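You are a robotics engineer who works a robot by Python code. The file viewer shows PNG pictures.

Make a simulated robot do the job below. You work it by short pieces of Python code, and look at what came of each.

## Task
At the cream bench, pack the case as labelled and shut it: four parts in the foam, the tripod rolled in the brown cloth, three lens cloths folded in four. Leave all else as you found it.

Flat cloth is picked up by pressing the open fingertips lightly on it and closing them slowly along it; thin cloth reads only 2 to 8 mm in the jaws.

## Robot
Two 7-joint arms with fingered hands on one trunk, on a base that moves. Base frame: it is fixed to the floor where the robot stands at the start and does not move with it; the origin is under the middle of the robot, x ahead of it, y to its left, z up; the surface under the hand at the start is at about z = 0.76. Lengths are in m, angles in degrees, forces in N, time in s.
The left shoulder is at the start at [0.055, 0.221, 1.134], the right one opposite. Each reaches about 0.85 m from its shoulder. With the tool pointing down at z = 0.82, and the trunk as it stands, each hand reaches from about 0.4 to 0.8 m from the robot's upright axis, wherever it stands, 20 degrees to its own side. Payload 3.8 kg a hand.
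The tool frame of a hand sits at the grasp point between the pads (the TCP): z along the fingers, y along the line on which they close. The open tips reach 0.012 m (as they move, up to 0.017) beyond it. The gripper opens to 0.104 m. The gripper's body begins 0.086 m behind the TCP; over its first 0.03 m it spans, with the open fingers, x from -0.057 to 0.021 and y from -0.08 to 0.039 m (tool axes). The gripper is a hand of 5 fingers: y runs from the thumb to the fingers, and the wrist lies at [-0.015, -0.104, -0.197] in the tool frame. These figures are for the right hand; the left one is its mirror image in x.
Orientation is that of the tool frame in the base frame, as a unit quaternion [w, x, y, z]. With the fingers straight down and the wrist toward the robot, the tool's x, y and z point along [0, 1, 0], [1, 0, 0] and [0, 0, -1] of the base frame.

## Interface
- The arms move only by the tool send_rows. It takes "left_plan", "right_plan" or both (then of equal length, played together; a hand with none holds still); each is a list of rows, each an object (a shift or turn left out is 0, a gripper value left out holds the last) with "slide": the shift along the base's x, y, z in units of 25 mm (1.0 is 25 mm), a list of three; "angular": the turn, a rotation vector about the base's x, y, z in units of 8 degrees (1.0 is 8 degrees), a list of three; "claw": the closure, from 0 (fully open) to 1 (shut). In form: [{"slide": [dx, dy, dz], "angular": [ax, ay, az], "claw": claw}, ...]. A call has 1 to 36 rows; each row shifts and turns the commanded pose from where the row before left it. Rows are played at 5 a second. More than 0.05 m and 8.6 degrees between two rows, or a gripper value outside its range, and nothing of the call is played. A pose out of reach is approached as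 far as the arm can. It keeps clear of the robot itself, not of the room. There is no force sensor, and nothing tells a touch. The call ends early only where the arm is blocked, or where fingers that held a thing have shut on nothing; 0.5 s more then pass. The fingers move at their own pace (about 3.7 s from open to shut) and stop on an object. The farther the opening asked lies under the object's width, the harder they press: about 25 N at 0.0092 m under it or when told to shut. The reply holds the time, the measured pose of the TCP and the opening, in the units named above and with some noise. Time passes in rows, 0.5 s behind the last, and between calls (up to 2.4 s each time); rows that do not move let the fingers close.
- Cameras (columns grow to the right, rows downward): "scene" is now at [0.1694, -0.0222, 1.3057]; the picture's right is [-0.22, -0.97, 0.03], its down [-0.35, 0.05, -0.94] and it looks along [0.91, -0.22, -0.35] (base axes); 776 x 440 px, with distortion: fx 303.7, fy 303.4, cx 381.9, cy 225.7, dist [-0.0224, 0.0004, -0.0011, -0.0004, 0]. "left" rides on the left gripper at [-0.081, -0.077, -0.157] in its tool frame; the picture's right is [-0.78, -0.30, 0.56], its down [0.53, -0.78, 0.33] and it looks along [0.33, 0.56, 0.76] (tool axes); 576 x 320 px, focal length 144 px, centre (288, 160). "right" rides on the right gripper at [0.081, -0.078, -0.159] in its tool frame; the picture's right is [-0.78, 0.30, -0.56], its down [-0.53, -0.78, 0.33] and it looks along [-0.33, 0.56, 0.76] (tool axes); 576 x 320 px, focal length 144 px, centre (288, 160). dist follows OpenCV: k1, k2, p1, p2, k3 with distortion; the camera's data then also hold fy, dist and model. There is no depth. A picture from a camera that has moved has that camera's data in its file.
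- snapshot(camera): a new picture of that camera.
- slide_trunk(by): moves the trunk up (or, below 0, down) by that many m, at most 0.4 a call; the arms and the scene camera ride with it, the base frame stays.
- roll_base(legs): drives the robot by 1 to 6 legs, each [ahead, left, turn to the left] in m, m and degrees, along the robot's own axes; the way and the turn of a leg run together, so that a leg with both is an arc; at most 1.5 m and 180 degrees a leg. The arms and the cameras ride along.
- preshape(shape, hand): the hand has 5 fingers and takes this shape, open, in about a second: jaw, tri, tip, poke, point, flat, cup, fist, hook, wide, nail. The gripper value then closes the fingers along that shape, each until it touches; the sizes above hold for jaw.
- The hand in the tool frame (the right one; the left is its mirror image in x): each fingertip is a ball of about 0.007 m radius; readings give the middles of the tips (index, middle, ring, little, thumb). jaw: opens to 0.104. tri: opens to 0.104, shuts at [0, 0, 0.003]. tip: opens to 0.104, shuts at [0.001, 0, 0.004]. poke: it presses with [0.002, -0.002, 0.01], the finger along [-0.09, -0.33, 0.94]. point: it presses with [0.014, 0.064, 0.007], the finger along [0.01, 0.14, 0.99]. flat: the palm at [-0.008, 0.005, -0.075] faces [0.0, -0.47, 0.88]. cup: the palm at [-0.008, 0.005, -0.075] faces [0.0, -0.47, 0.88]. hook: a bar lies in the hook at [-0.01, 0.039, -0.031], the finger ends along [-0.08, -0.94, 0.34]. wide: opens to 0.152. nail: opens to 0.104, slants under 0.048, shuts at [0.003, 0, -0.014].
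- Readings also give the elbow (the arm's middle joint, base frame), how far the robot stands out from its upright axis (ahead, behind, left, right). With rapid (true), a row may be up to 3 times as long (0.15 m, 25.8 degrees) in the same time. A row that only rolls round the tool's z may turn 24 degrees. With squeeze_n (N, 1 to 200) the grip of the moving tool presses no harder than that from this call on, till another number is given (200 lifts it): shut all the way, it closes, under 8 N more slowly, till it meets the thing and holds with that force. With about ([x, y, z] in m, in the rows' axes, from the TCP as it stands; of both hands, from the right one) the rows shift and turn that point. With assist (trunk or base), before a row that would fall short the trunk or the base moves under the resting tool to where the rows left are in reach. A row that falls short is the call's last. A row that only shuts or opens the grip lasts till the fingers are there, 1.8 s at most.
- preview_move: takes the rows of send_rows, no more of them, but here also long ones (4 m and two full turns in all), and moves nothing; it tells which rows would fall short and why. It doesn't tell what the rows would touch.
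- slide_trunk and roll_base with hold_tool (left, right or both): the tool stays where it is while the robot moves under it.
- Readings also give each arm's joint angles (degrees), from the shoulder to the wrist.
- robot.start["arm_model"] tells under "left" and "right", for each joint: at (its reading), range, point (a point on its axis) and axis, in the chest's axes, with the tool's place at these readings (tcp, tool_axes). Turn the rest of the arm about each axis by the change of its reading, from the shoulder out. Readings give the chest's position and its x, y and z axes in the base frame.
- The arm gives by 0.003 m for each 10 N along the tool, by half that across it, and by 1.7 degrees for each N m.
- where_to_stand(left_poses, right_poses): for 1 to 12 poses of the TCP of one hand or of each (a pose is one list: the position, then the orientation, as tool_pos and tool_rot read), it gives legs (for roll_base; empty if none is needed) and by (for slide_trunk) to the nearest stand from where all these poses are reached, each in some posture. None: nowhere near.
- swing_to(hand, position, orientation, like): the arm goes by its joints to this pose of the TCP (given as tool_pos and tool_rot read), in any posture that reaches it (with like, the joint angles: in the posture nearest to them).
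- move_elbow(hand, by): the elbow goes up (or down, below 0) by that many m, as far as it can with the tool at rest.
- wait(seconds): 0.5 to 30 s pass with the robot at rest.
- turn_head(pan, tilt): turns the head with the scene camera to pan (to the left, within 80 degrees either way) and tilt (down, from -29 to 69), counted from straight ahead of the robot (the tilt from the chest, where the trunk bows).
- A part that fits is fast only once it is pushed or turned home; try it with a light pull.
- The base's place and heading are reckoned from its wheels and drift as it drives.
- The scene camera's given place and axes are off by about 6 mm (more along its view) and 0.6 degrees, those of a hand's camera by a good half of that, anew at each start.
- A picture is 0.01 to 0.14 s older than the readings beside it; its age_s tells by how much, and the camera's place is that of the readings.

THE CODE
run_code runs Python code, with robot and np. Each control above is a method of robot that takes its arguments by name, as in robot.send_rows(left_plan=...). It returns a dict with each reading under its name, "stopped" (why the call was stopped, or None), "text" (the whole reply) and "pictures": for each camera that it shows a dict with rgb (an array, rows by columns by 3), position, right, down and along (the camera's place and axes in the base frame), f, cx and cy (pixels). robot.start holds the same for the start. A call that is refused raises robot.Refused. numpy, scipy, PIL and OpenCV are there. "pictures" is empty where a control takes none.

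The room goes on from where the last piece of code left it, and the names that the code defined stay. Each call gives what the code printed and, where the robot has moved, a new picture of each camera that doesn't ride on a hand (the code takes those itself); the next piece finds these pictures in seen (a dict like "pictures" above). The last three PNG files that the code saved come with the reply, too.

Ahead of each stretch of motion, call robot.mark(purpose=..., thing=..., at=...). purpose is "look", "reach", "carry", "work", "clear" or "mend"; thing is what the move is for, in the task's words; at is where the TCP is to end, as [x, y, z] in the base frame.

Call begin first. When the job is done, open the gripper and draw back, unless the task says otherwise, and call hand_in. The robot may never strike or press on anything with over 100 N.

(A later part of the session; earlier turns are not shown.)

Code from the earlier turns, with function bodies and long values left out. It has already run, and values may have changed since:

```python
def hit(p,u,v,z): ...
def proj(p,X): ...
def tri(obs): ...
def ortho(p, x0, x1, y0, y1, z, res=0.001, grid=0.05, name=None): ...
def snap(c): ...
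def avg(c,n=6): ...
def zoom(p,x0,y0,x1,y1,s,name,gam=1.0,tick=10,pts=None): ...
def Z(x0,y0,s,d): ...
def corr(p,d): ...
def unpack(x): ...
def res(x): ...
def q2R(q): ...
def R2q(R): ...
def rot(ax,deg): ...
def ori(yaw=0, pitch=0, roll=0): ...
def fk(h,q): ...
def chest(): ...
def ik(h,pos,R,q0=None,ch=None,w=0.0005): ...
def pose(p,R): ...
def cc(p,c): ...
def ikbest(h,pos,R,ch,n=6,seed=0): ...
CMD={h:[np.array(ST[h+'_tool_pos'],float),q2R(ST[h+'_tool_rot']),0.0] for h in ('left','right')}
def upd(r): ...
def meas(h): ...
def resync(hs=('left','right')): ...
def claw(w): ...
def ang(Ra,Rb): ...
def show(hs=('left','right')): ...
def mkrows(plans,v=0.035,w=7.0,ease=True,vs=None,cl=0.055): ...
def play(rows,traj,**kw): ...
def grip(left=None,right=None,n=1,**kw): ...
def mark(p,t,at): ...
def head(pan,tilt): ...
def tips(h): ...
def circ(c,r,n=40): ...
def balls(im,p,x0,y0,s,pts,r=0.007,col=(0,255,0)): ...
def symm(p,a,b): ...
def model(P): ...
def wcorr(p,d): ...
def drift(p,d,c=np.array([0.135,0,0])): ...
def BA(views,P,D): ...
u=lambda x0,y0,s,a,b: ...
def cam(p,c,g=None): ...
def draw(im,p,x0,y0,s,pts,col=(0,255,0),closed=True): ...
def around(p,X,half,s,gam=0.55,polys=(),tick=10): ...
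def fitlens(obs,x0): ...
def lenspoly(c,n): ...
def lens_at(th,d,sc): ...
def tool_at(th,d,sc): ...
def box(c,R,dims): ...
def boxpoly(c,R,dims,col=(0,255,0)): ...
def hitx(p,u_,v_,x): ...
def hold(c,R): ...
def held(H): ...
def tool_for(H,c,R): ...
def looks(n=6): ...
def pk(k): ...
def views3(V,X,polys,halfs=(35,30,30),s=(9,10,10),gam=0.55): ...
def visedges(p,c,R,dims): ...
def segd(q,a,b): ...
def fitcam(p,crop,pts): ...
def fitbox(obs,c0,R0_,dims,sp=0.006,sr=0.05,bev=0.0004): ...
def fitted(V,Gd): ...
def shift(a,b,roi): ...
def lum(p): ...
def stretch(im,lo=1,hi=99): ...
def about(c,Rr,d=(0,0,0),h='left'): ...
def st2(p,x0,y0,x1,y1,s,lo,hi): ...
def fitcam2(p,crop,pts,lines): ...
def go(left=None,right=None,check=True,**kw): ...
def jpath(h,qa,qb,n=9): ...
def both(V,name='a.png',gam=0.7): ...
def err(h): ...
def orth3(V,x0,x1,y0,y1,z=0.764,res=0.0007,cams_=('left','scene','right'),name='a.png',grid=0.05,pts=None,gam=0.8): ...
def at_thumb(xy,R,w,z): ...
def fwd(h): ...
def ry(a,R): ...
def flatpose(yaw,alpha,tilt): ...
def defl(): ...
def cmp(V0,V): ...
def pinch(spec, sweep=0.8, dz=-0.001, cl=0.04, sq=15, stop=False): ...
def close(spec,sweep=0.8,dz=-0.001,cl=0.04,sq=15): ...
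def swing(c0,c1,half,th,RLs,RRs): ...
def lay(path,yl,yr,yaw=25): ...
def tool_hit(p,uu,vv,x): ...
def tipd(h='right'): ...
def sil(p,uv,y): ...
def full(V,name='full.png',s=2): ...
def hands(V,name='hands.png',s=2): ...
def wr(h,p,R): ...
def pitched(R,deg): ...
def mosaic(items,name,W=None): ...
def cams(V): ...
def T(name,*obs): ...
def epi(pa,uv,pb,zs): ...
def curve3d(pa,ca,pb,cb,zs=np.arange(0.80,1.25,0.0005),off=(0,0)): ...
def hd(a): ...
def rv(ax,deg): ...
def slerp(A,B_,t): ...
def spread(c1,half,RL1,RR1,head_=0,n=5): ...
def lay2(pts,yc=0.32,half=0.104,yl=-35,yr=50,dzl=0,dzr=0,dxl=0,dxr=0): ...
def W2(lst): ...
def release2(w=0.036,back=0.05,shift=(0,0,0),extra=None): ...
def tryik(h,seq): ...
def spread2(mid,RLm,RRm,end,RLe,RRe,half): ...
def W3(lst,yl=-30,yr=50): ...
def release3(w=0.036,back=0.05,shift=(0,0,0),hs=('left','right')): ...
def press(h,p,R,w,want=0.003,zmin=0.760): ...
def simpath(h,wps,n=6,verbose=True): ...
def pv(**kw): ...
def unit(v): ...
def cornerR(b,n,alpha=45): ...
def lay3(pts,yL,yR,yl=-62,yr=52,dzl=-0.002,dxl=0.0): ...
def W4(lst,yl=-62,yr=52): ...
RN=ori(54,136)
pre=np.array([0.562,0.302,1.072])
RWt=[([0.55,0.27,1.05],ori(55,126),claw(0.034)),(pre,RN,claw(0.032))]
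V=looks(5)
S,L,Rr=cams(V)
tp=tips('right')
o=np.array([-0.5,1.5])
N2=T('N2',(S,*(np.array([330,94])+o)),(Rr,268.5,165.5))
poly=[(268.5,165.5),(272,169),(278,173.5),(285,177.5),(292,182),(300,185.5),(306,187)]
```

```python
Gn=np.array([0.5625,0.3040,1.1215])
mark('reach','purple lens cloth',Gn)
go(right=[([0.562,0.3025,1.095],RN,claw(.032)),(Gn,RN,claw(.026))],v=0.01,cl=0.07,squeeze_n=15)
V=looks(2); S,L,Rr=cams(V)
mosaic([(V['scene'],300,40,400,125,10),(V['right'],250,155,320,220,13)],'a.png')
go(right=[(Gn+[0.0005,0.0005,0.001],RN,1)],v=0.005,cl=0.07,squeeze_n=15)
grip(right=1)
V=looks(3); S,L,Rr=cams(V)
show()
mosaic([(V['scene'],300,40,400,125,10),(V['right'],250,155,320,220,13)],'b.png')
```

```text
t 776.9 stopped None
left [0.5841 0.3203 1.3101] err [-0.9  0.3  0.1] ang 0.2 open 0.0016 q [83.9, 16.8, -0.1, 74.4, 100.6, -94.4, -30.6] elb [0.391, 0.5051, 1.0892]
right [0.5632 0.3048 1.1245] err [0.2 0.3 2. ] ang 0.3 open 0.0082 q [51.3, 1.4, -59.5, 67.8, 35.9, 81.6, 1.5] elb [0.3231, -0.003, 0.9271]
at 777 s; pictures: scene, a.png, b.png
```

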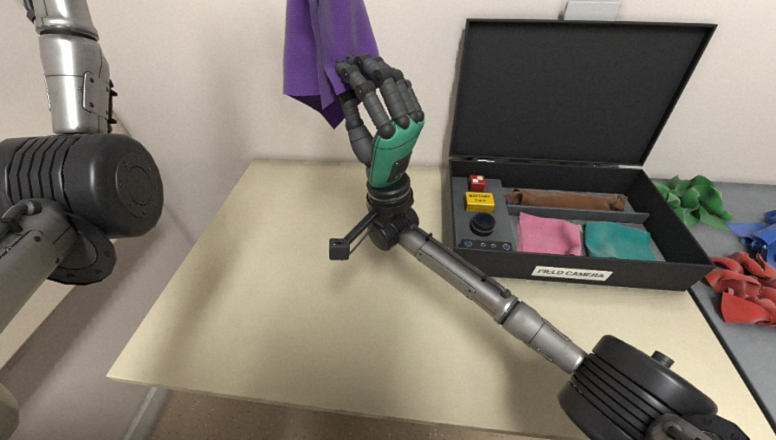

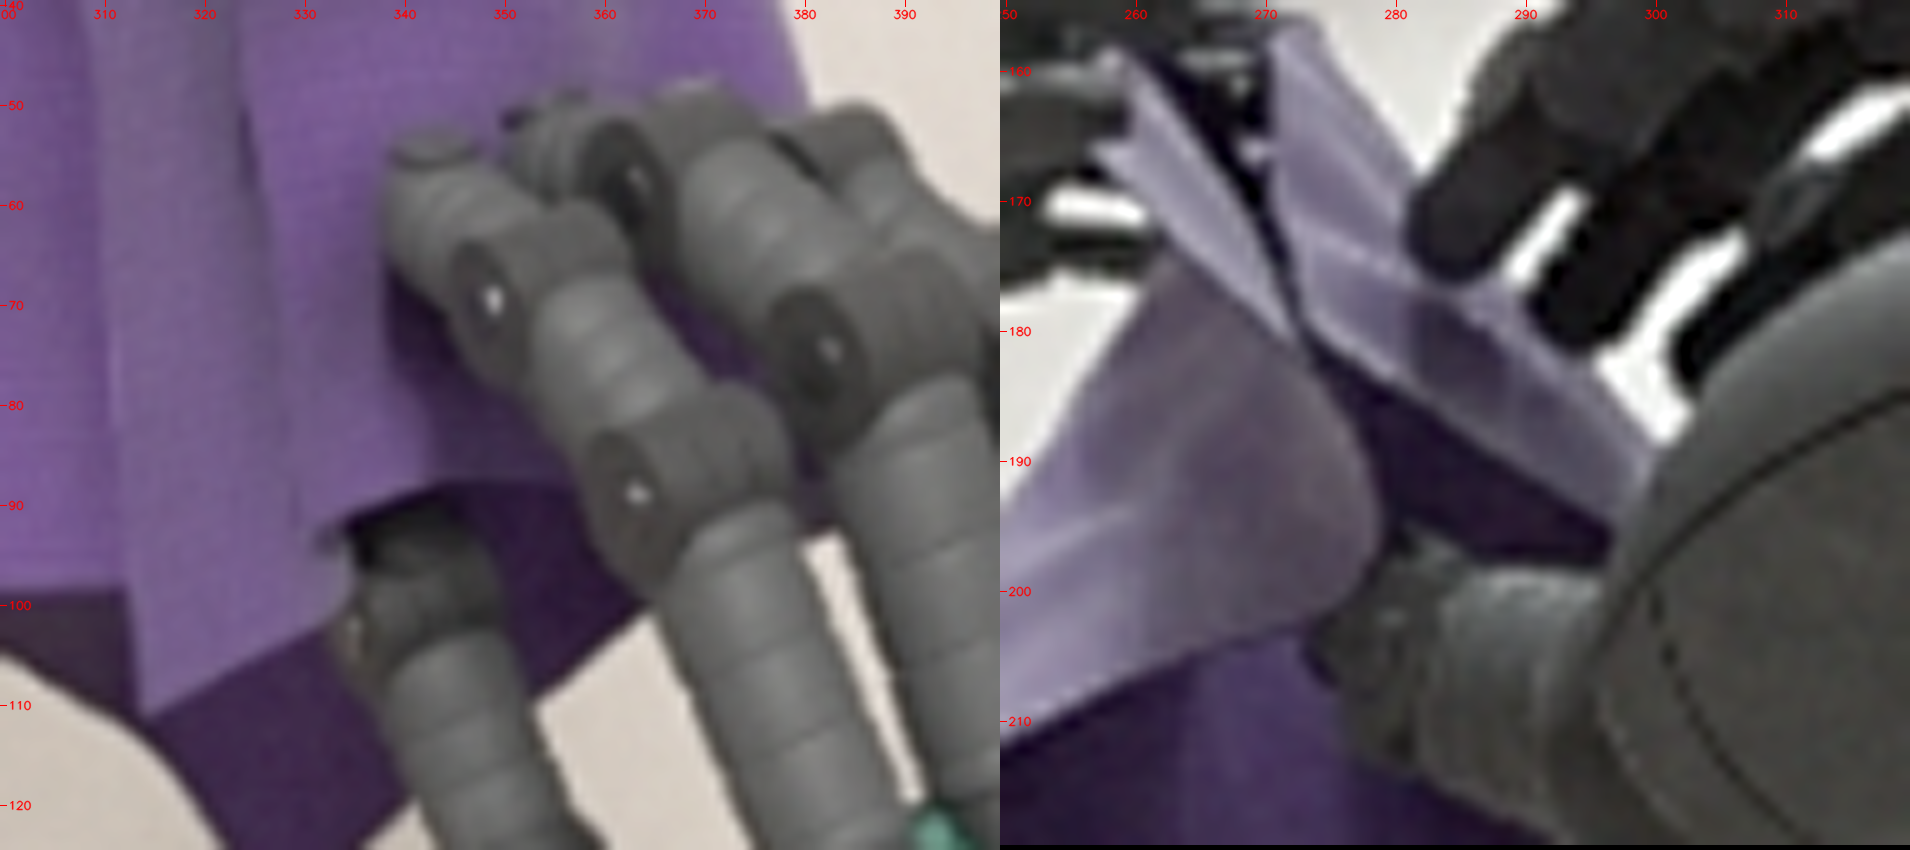

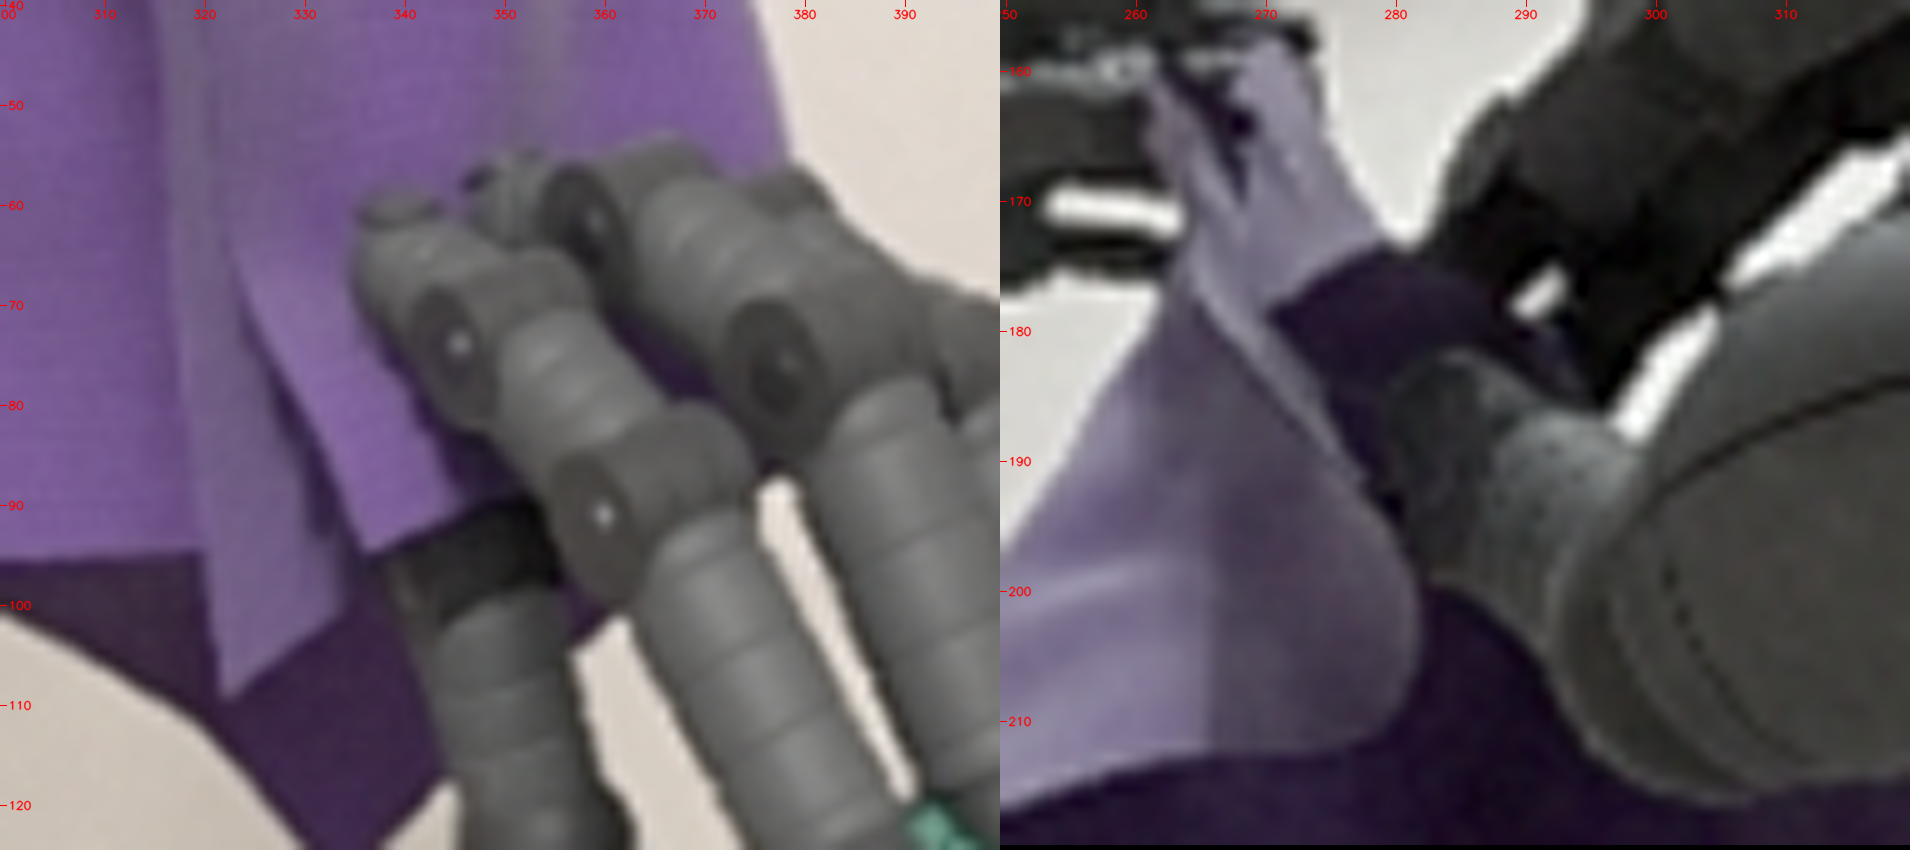

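```python
grip(right=1); show()
RW=[([0.545,0.258,1.13],ori(62,122),1),([0.555,0.228,1.13],ori(68,96),1),([0.565,0.225,1.11],ori(66,68),1),([0.54,0.225,1.07],ori(63,42),1),([0.508,0.225,1.018],ori(62,30),1)]
LW=[([0.595,0.335,1.285],ori(-80,48),1),([0.60,0.365,1.235],ori(-74,44),1),([0.59,0.393,1.175],ori(-68,40),1),([0.55,0.408,1.10],ori(-63,35),1),([0.51,0.415,1.03],ori(-60,30),1)]
for a,b in zip(RW,LW): print(np.linalg.norm(np.array(a[0])-b[0]))
print(pv(left=LW,right=RW))
simpath('left',[(np.array(a),b) for a,b,c in LW]); simpath('right',[(np.array(a),b) for a,b,c in RW])
```

```text
t 777.2 stopped None
left [0.584  0.3203 1.3101] err [-1.   0.3  0.1] ang 0.2 open 0.0016 q [83.9, 16.8, -0.1, 74.4, 100.6, -94.4, -30.6] elb [0.391, 0.5051, 1.0892]
right [0.5632 0.3048 1.1245] err [0.2 0.3 2. ] ang 0.3 open 0.0082 q [51.3, 1.4, -59.5, 67.8, 35.9, 81.6, 1.5] elb [0.3231, -0.003, 0.9271]
0.18014993755202915
0.17837881040078732
0.18186258548695494
0.18571214284478005
0.19038907531683635
every row is in reach
left 
[0.595 0.335 1.285] [ 80.  19.   0.  78.  98. -93. -31.] 0.0 elb [0.38 0.52 1.07]
[0.6   0.365 1.235] [ 72.  24.   2.  85.  95. -93. -31.] 0.0 elb [0.36 0.54 1.04]
[0.59  0.393 1.175] [ 60.  28.   6.  95.  93. -93. -31.] 0.0 elb [0.33 0.56 0.99]
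[0.55  0.408 1.1  ] [ 42.  30.  13. 110.  91. -92. -29.] 0.0 elb [0.27 0.57 0.94]
[0.51  0.415 1.03 ] [ 26.  29.  19. 121.  87. -92. -31.] 0.0 elb [0.21 0.57 0.9 ]
[0.545 0.258 1.13 ] [ 48.  22. -60.  93.  41.  63.   7.] 0.0 elb [ 0.3  -0.11  0.92]
[0.555 0.228 1.13 ] [ 56.  44. -61. 109.  46.  39.  20.] 0.0 elb [ 0.29 -0.2   0.99]
[0.565 0.225 1.11 ] [ 76.  56. -72. 116.  43.  13.  36.] 0.0 elb [ 0.29 -0.25  1.07]
[0.54  0.225 1.07 ] [ 123.   56. -114.  123.   49.   -2.   51.] 0.0001 elb [ 0.29 -0.25  1.2 ]
[0.508 0.225 1.018] [ 131.   51. -123.  128.   53.   -9.   51.] 0.0 elb [ 0.3  -0.23  1.23]
at 777 s; pictures: scene
```

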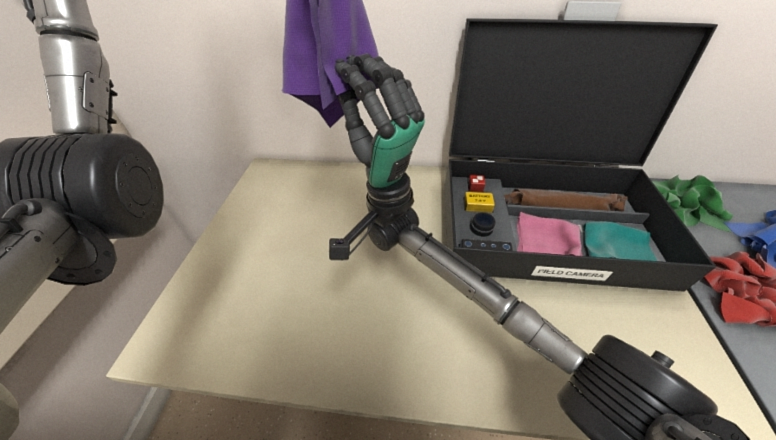

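```python
mark('work','purple lens cloth',[0.508,0.225,1.018])
RW=[([0.55,0.258,1.13],ori(60,122),1),([0.575,0.228,1.13],ori(62,98),1),([0.595,0.222,1.115],ori(60,74),1),([0.555,0.224,1.07],ori(60,45),1),([0.508,0.225,1.018],ori(60,30),1)]
LW=[([0.595,0.335,1.285],ori(-80,48),1),([0.61,0.365,1.235],ori(-74,44),1),([0.61,0.393,1.175],ori(-68,40),1),([0.56,0.408,1.10],ori(-63,35),1),([0.51,0.415,1.03],ori(-60,30),1)]
go(left=LW[:1],right=RW[:1],v=0.012,w=5)
V=looks(3); S,L,Rr=cams(V)
show()
mosaic([(V['scene'],280,0,430,150,6),(V['right'],220,130,330,240,8)],'a.png')
```

```text
t 778.9 stopped None
left [0.5937 0.3351 1.2849] err [-1.3  0.1 -0.1] ang 0.5 open 0.0016 q [80.0, 19.3, 0.2, 78.0, 98.2, -93.6, -30.6] elb [0.3841, 0.5171, 1.0719]
right [0.5492 0.258  1.1311] err [-0.8  0.   1.1] ang 0.3 open 0.0051 q [47.1, 21.3, -58.3, 92.9, 40.5, 62.2, 5.7] elb [0.301, -0.1039, 0.9211]
at 779 s; pictures: scene, a.png
```

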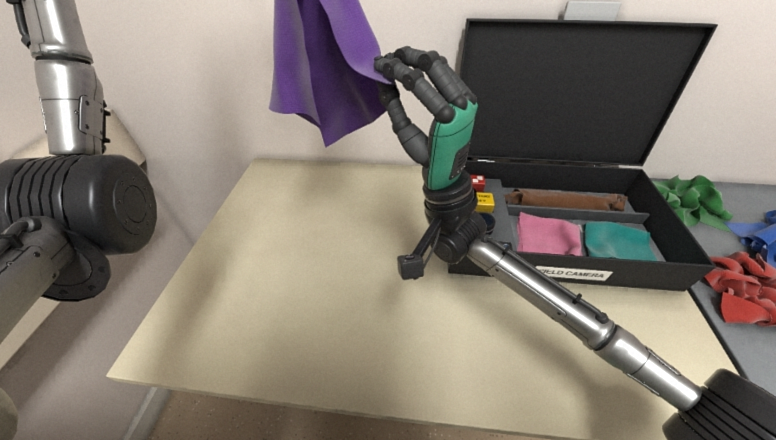

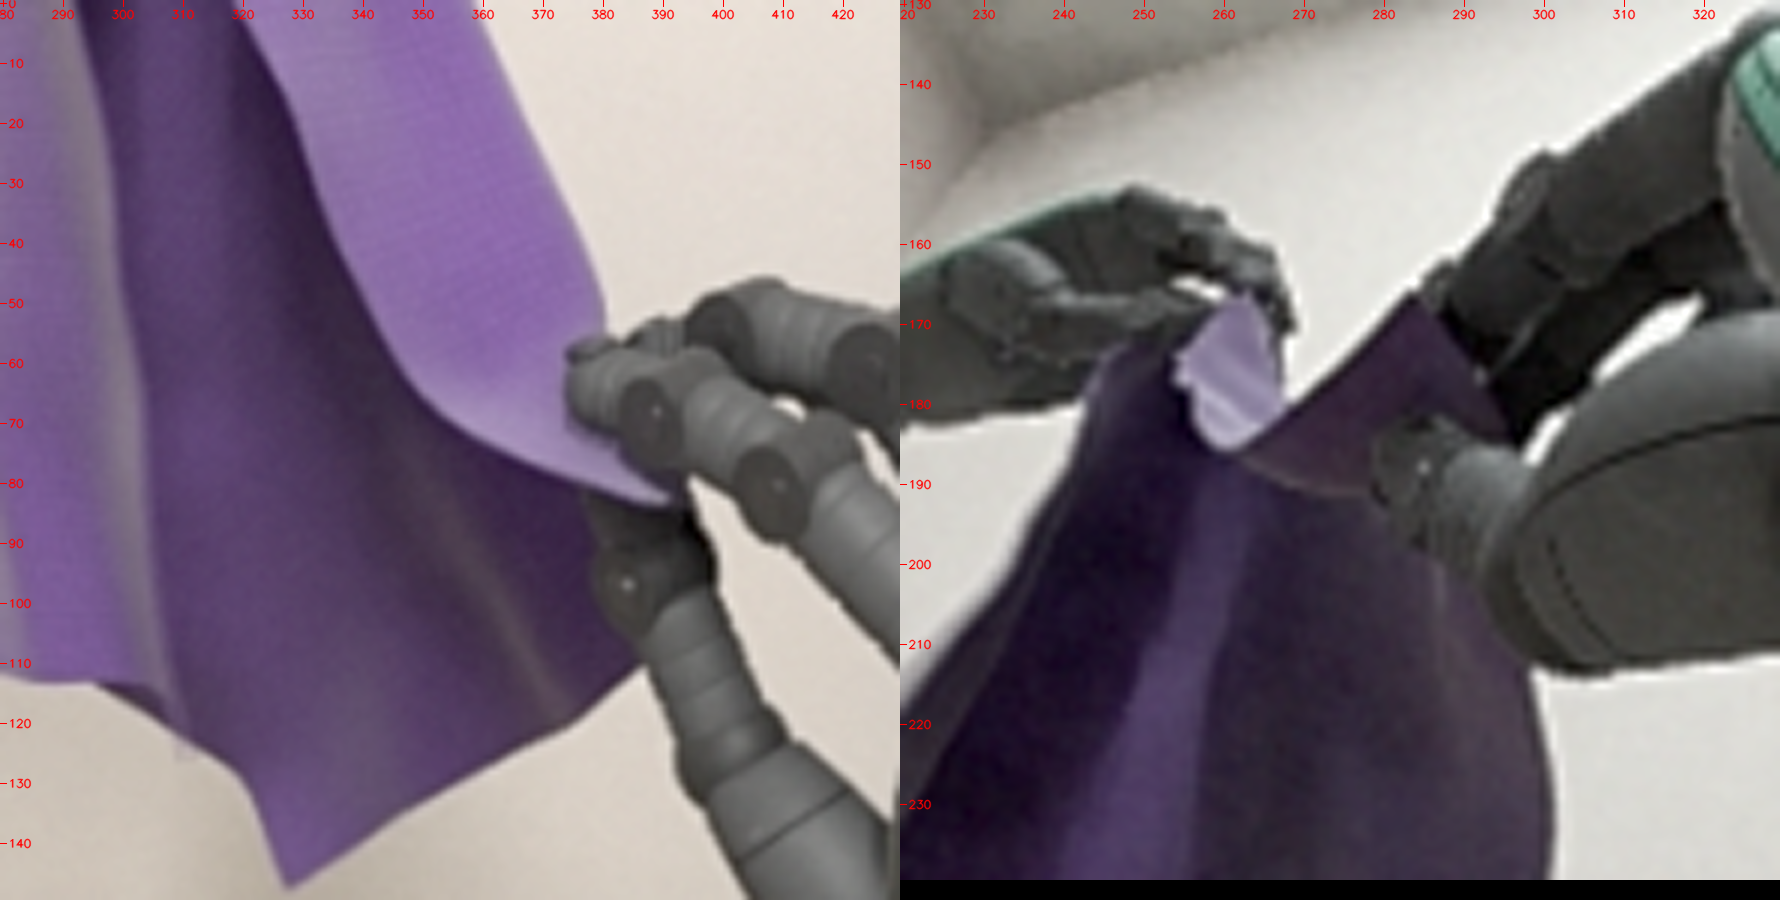

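```python
RW[-1]=([0.508,0.222,1.02],ori(60,30),1); LW[-1]=([0.51,0.418,1.03],ori(-60,30),1)
go(left=LW[1:],right=RW[1:],v=0.02,w=6)
head(8,50)
V=looks(4); S,L,Rr=cams(V)
show()
mosaic([(V['scene'],190,40,470,240,5)],'a.png'); hands(V)
```

```text
t 786.8 stopped None
left [0.5081 0.4161 1.0295] err [-1.9 -1.9 -0.5] ang 0.3 open 0.0016 q [25.3, 29.6, 19.6, 121.5, 88.2, -91.8, -31.5] elb [0.21, 0.5731, 0.902]
right [0.5071 0.2238 1.0209] err [-0.9  1.8  0.9] ang 0.4 open 0.0047 q [98.6, 57.2, -88.3, 129.3, 65.8, -27.0, 27.3] elb [0.2991, -0.251, 1.1331]
at 787 s; pictures: scene, a.png, hands.png
```

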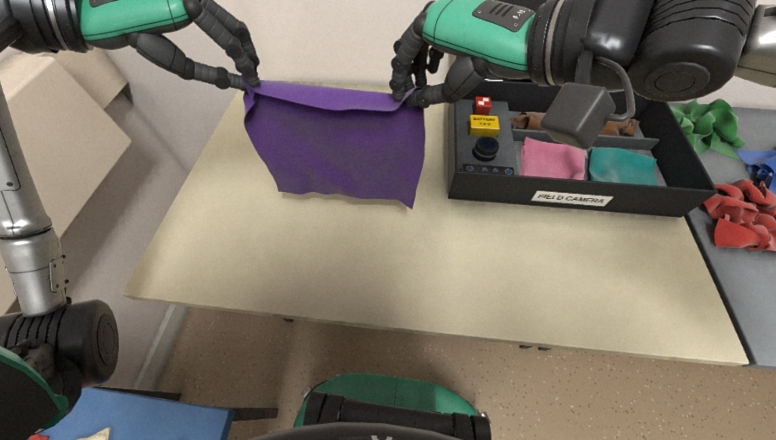

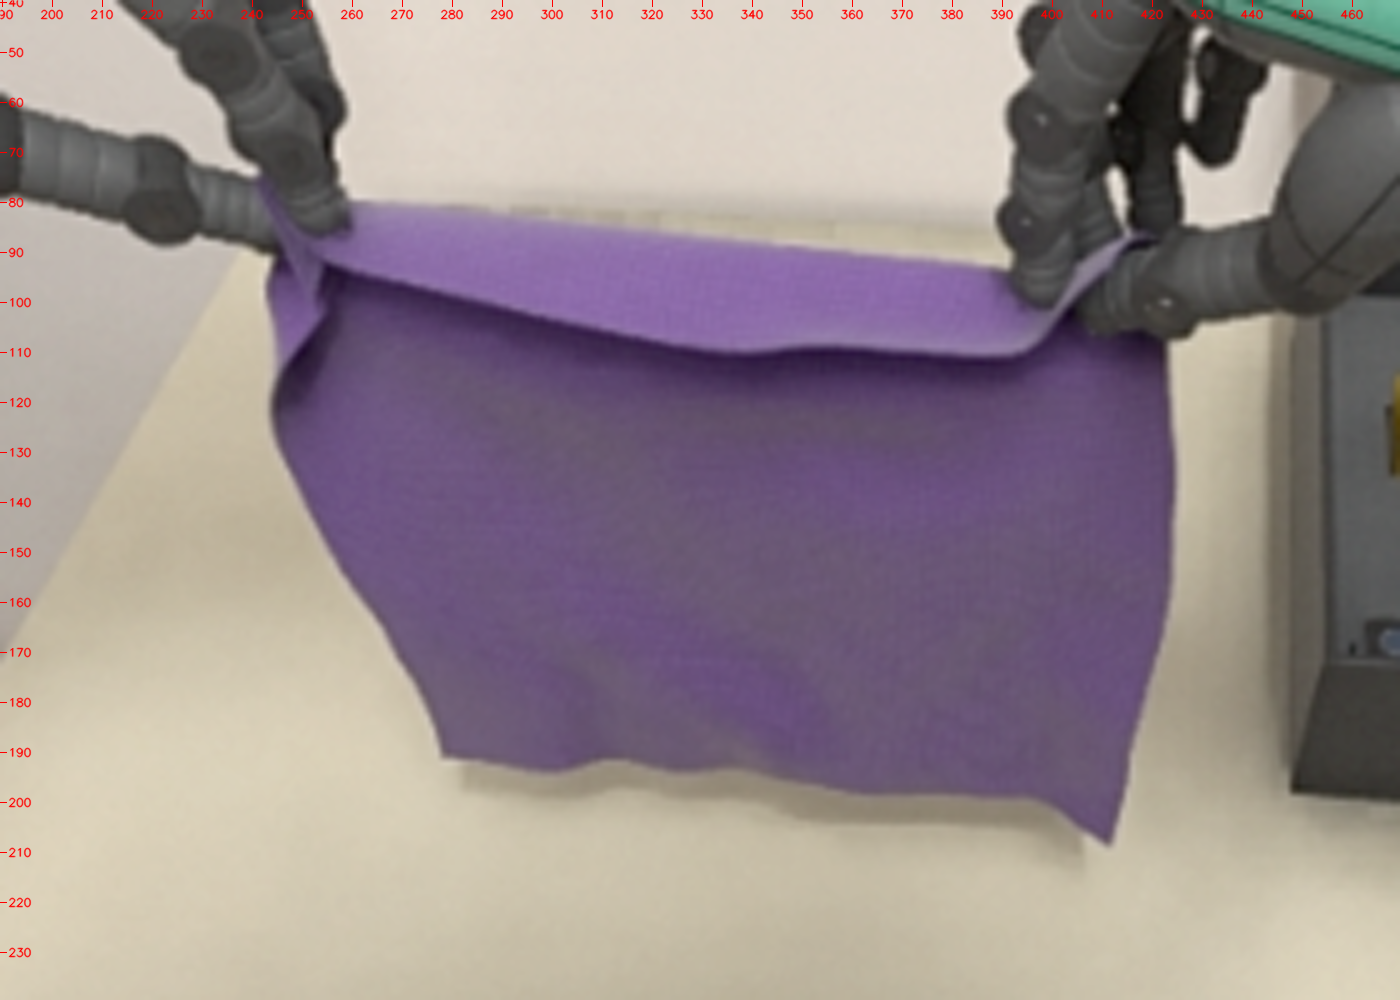

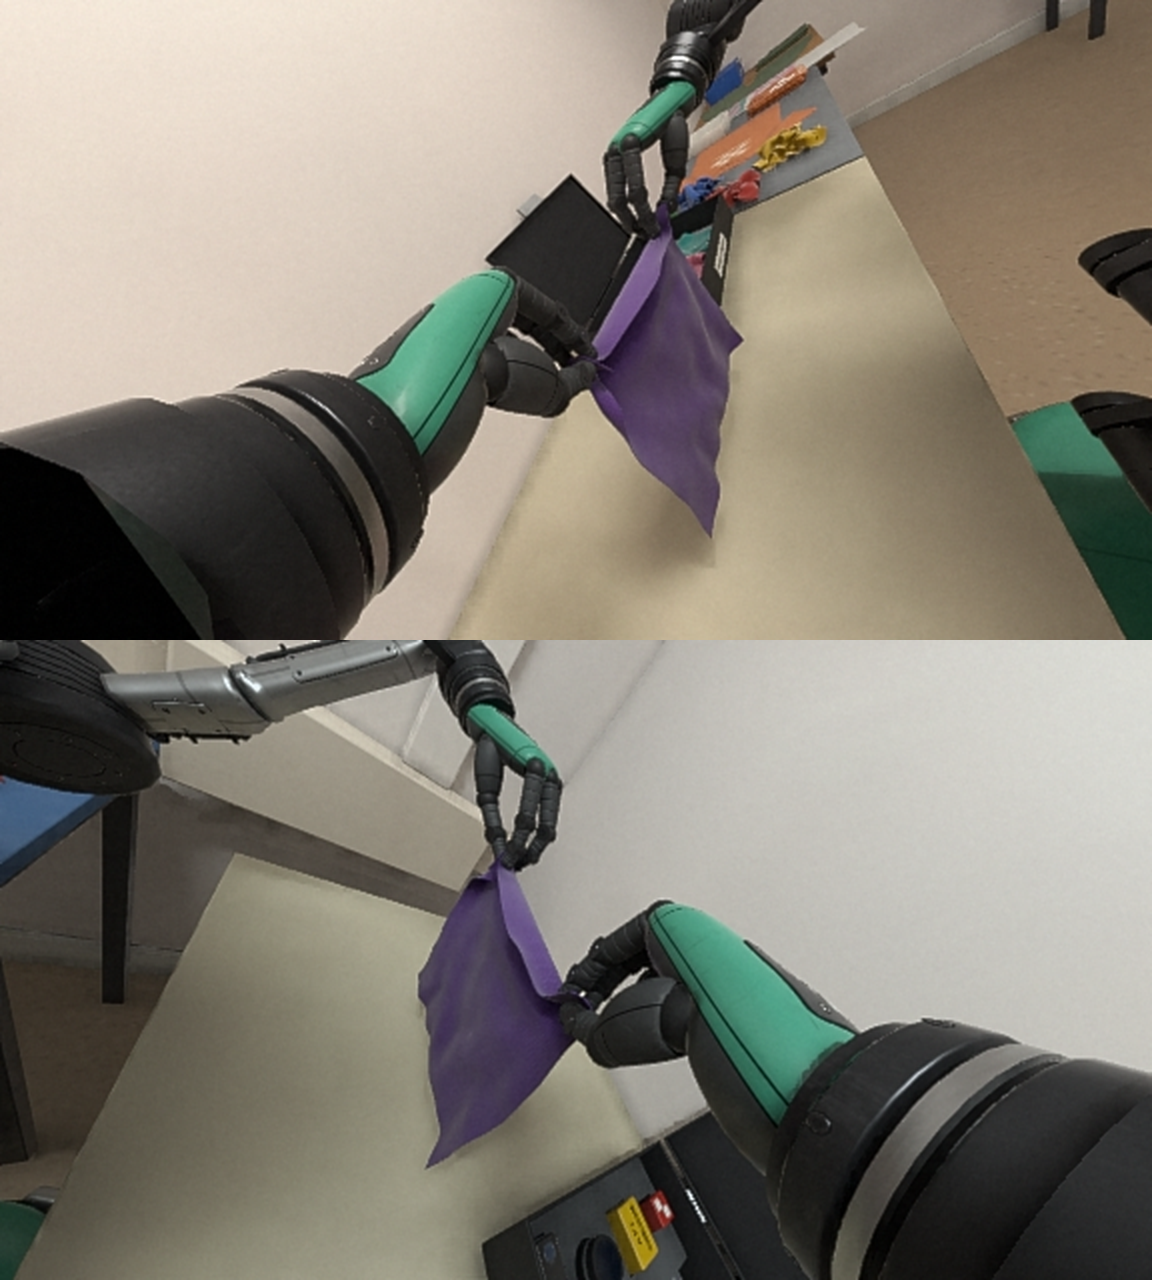

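```python
go(left=[([0.51,0.4155,1.028],ori(-60,30),1)],right=[([0.508,0.2245,1.018],ori(60,30),1)],v=0.005)
V=looks(8); S,L,Rr=cams(V)
show()
mosaic([(V['scene'],225,65,285,140,12),(V['left'],280,165,330,230,14)],'a.png'); mosaic([(V['right'],220,95,270,145,16),(V['right'],265,160,305,205,16)],'b.png')
```

```text
t 787.5 stopped None
left [0.5091 0.4146 1.0274] err [-0.9 -0.9 -0.6] ang 0.3 open 0.0016 q [25.0, 29.5, 19.3, 121.6, 87.9, -91.5, -31.6] elb [0.2088, 0.5721, 0.9009]
right [0.5078 0.2256 1.0189] err [-0.2  1.1  0.9] ang 0.3 open 0.0047 q [98.2, 56.8, -88.2, 129.2, 64.9, -27.1, 27.8] elb [0.301, -0.25, 1.132]
at 788 s; pictures: scene, a.png, b.png
```

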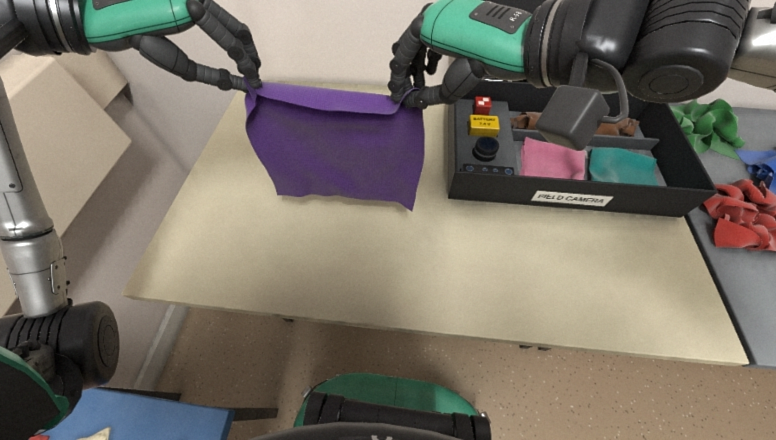

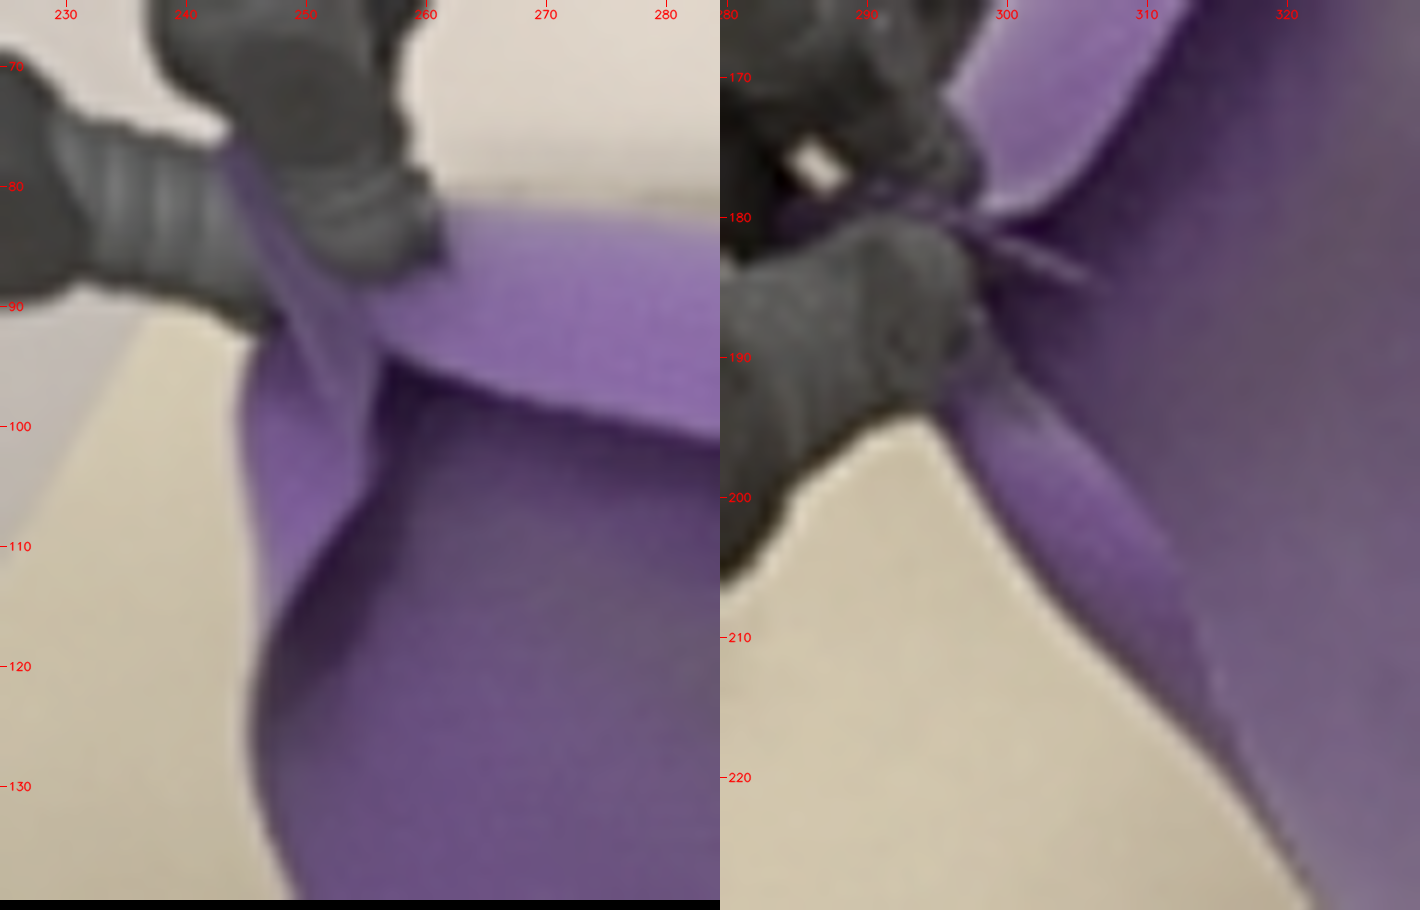

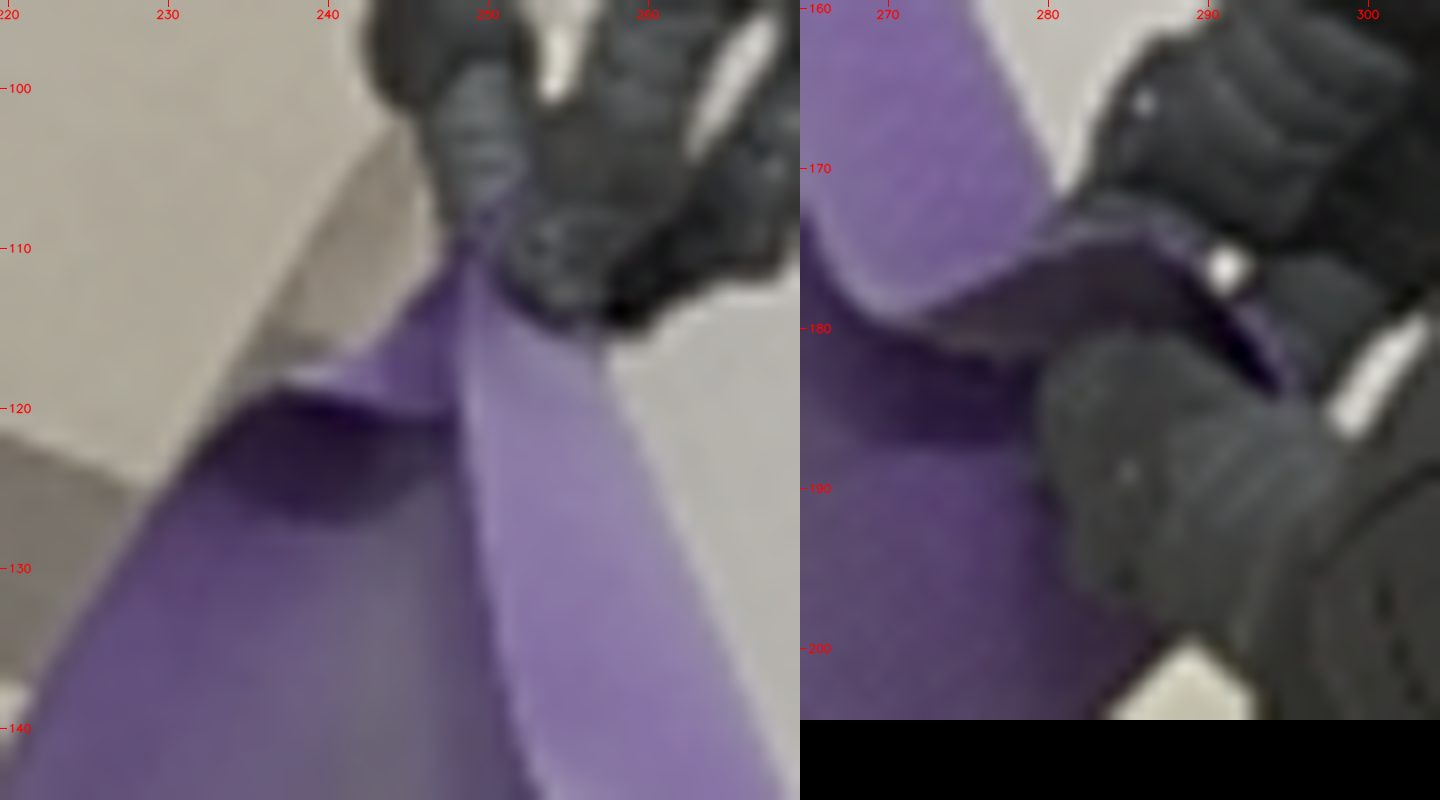

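```python
mosaic([(V['scene'],265,175,425,220,6),(V['left'],340,160,385,280,6),(V['right'],200,160,240,275,6)],'a.png')
T('earL',(S,252.5,101),(L,305.5,184))
T('flap side',(S,247,119),(L,315,218),(Rr,237,118))
T('ll',(S,276.5,194),(L,356,269))
T('lr',(S,411.5,211),(L,371,171),(Rr,213.5,263))
```

```text
earL [0.4969 0.4064 1.0128] [[-0.1, -1.9], [1.4, 0.7]]
flap side [0.5001 0.4333 0.9797] [[-3.7, -0.3], [-2.5, -2.9], [-1.5, 1.9]]
ll [0.5111 0.4471 0.8091] [[0.7, -1.6], [1.8, 1.3]]
lr [0.5022 0.2073 0.8098] [[-0.3, -1.5], [1.1, 0.3], [0.2, 0.6]]
at 788 s; pictures: a.png
```

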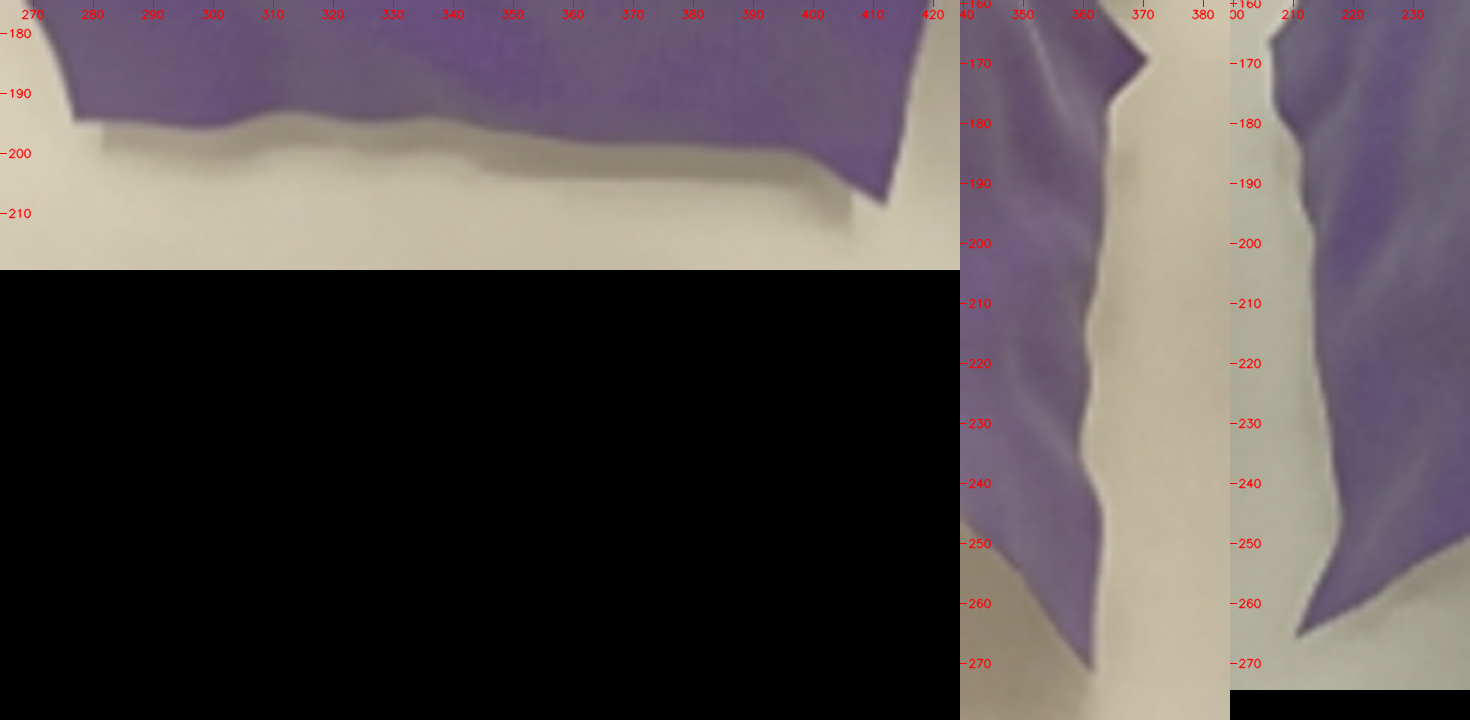

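```python
def lay4(pts,yL,yR,yl,yr,dzl,dzr,dxl=0,dxr=0):
    LW=[(np.array([x+dxl,yL,z+dzl]),ori(yl,p),1) for x,z,p in pts]
    RW=[(np.array([x+dxr,yR,z+dzr]),ori(yr,p),1) for x,z,p in pts]
    return LW,RW
LW,RW=lay4([(0.508,1.0,30),(0.53,0.974,30),(0.61,0.916,32),(0.695,0.85,34)],0.414,0.227,-60,60,0.006,-0.003)
mark('work','purple lens cloth',LW[-1][0])
go(left=LW,right=RW,v=0.014)
V=looks(4); S,L,Rr=cams(V)
show()
mosaic([(V['scene'],220,70,470,240,6)],'a.png'); hands(V)
```

```text
t 792.5 stopped None
left [0.6939 0.4126 0.8558] err [-1.1 -1.4 -0.2] ang 0.3 open 0.0016 q [42.4, 19.1, 4.3, 66.8, 80.7, -77.1, -72.3] elb [0.2902, 0.5181, 0.92]
right [0.6945 0.2278 0.8473] err [-0.5  0.8  0.3] ang 0.3 open 0.0047 q [102.8, 24.3, -128.9, 74.3, 59.3, 20.8, 38.8] elb [0.3918, -0.121, 1.133]
at 793 s; pictures: scene, a.png, hands.png
```

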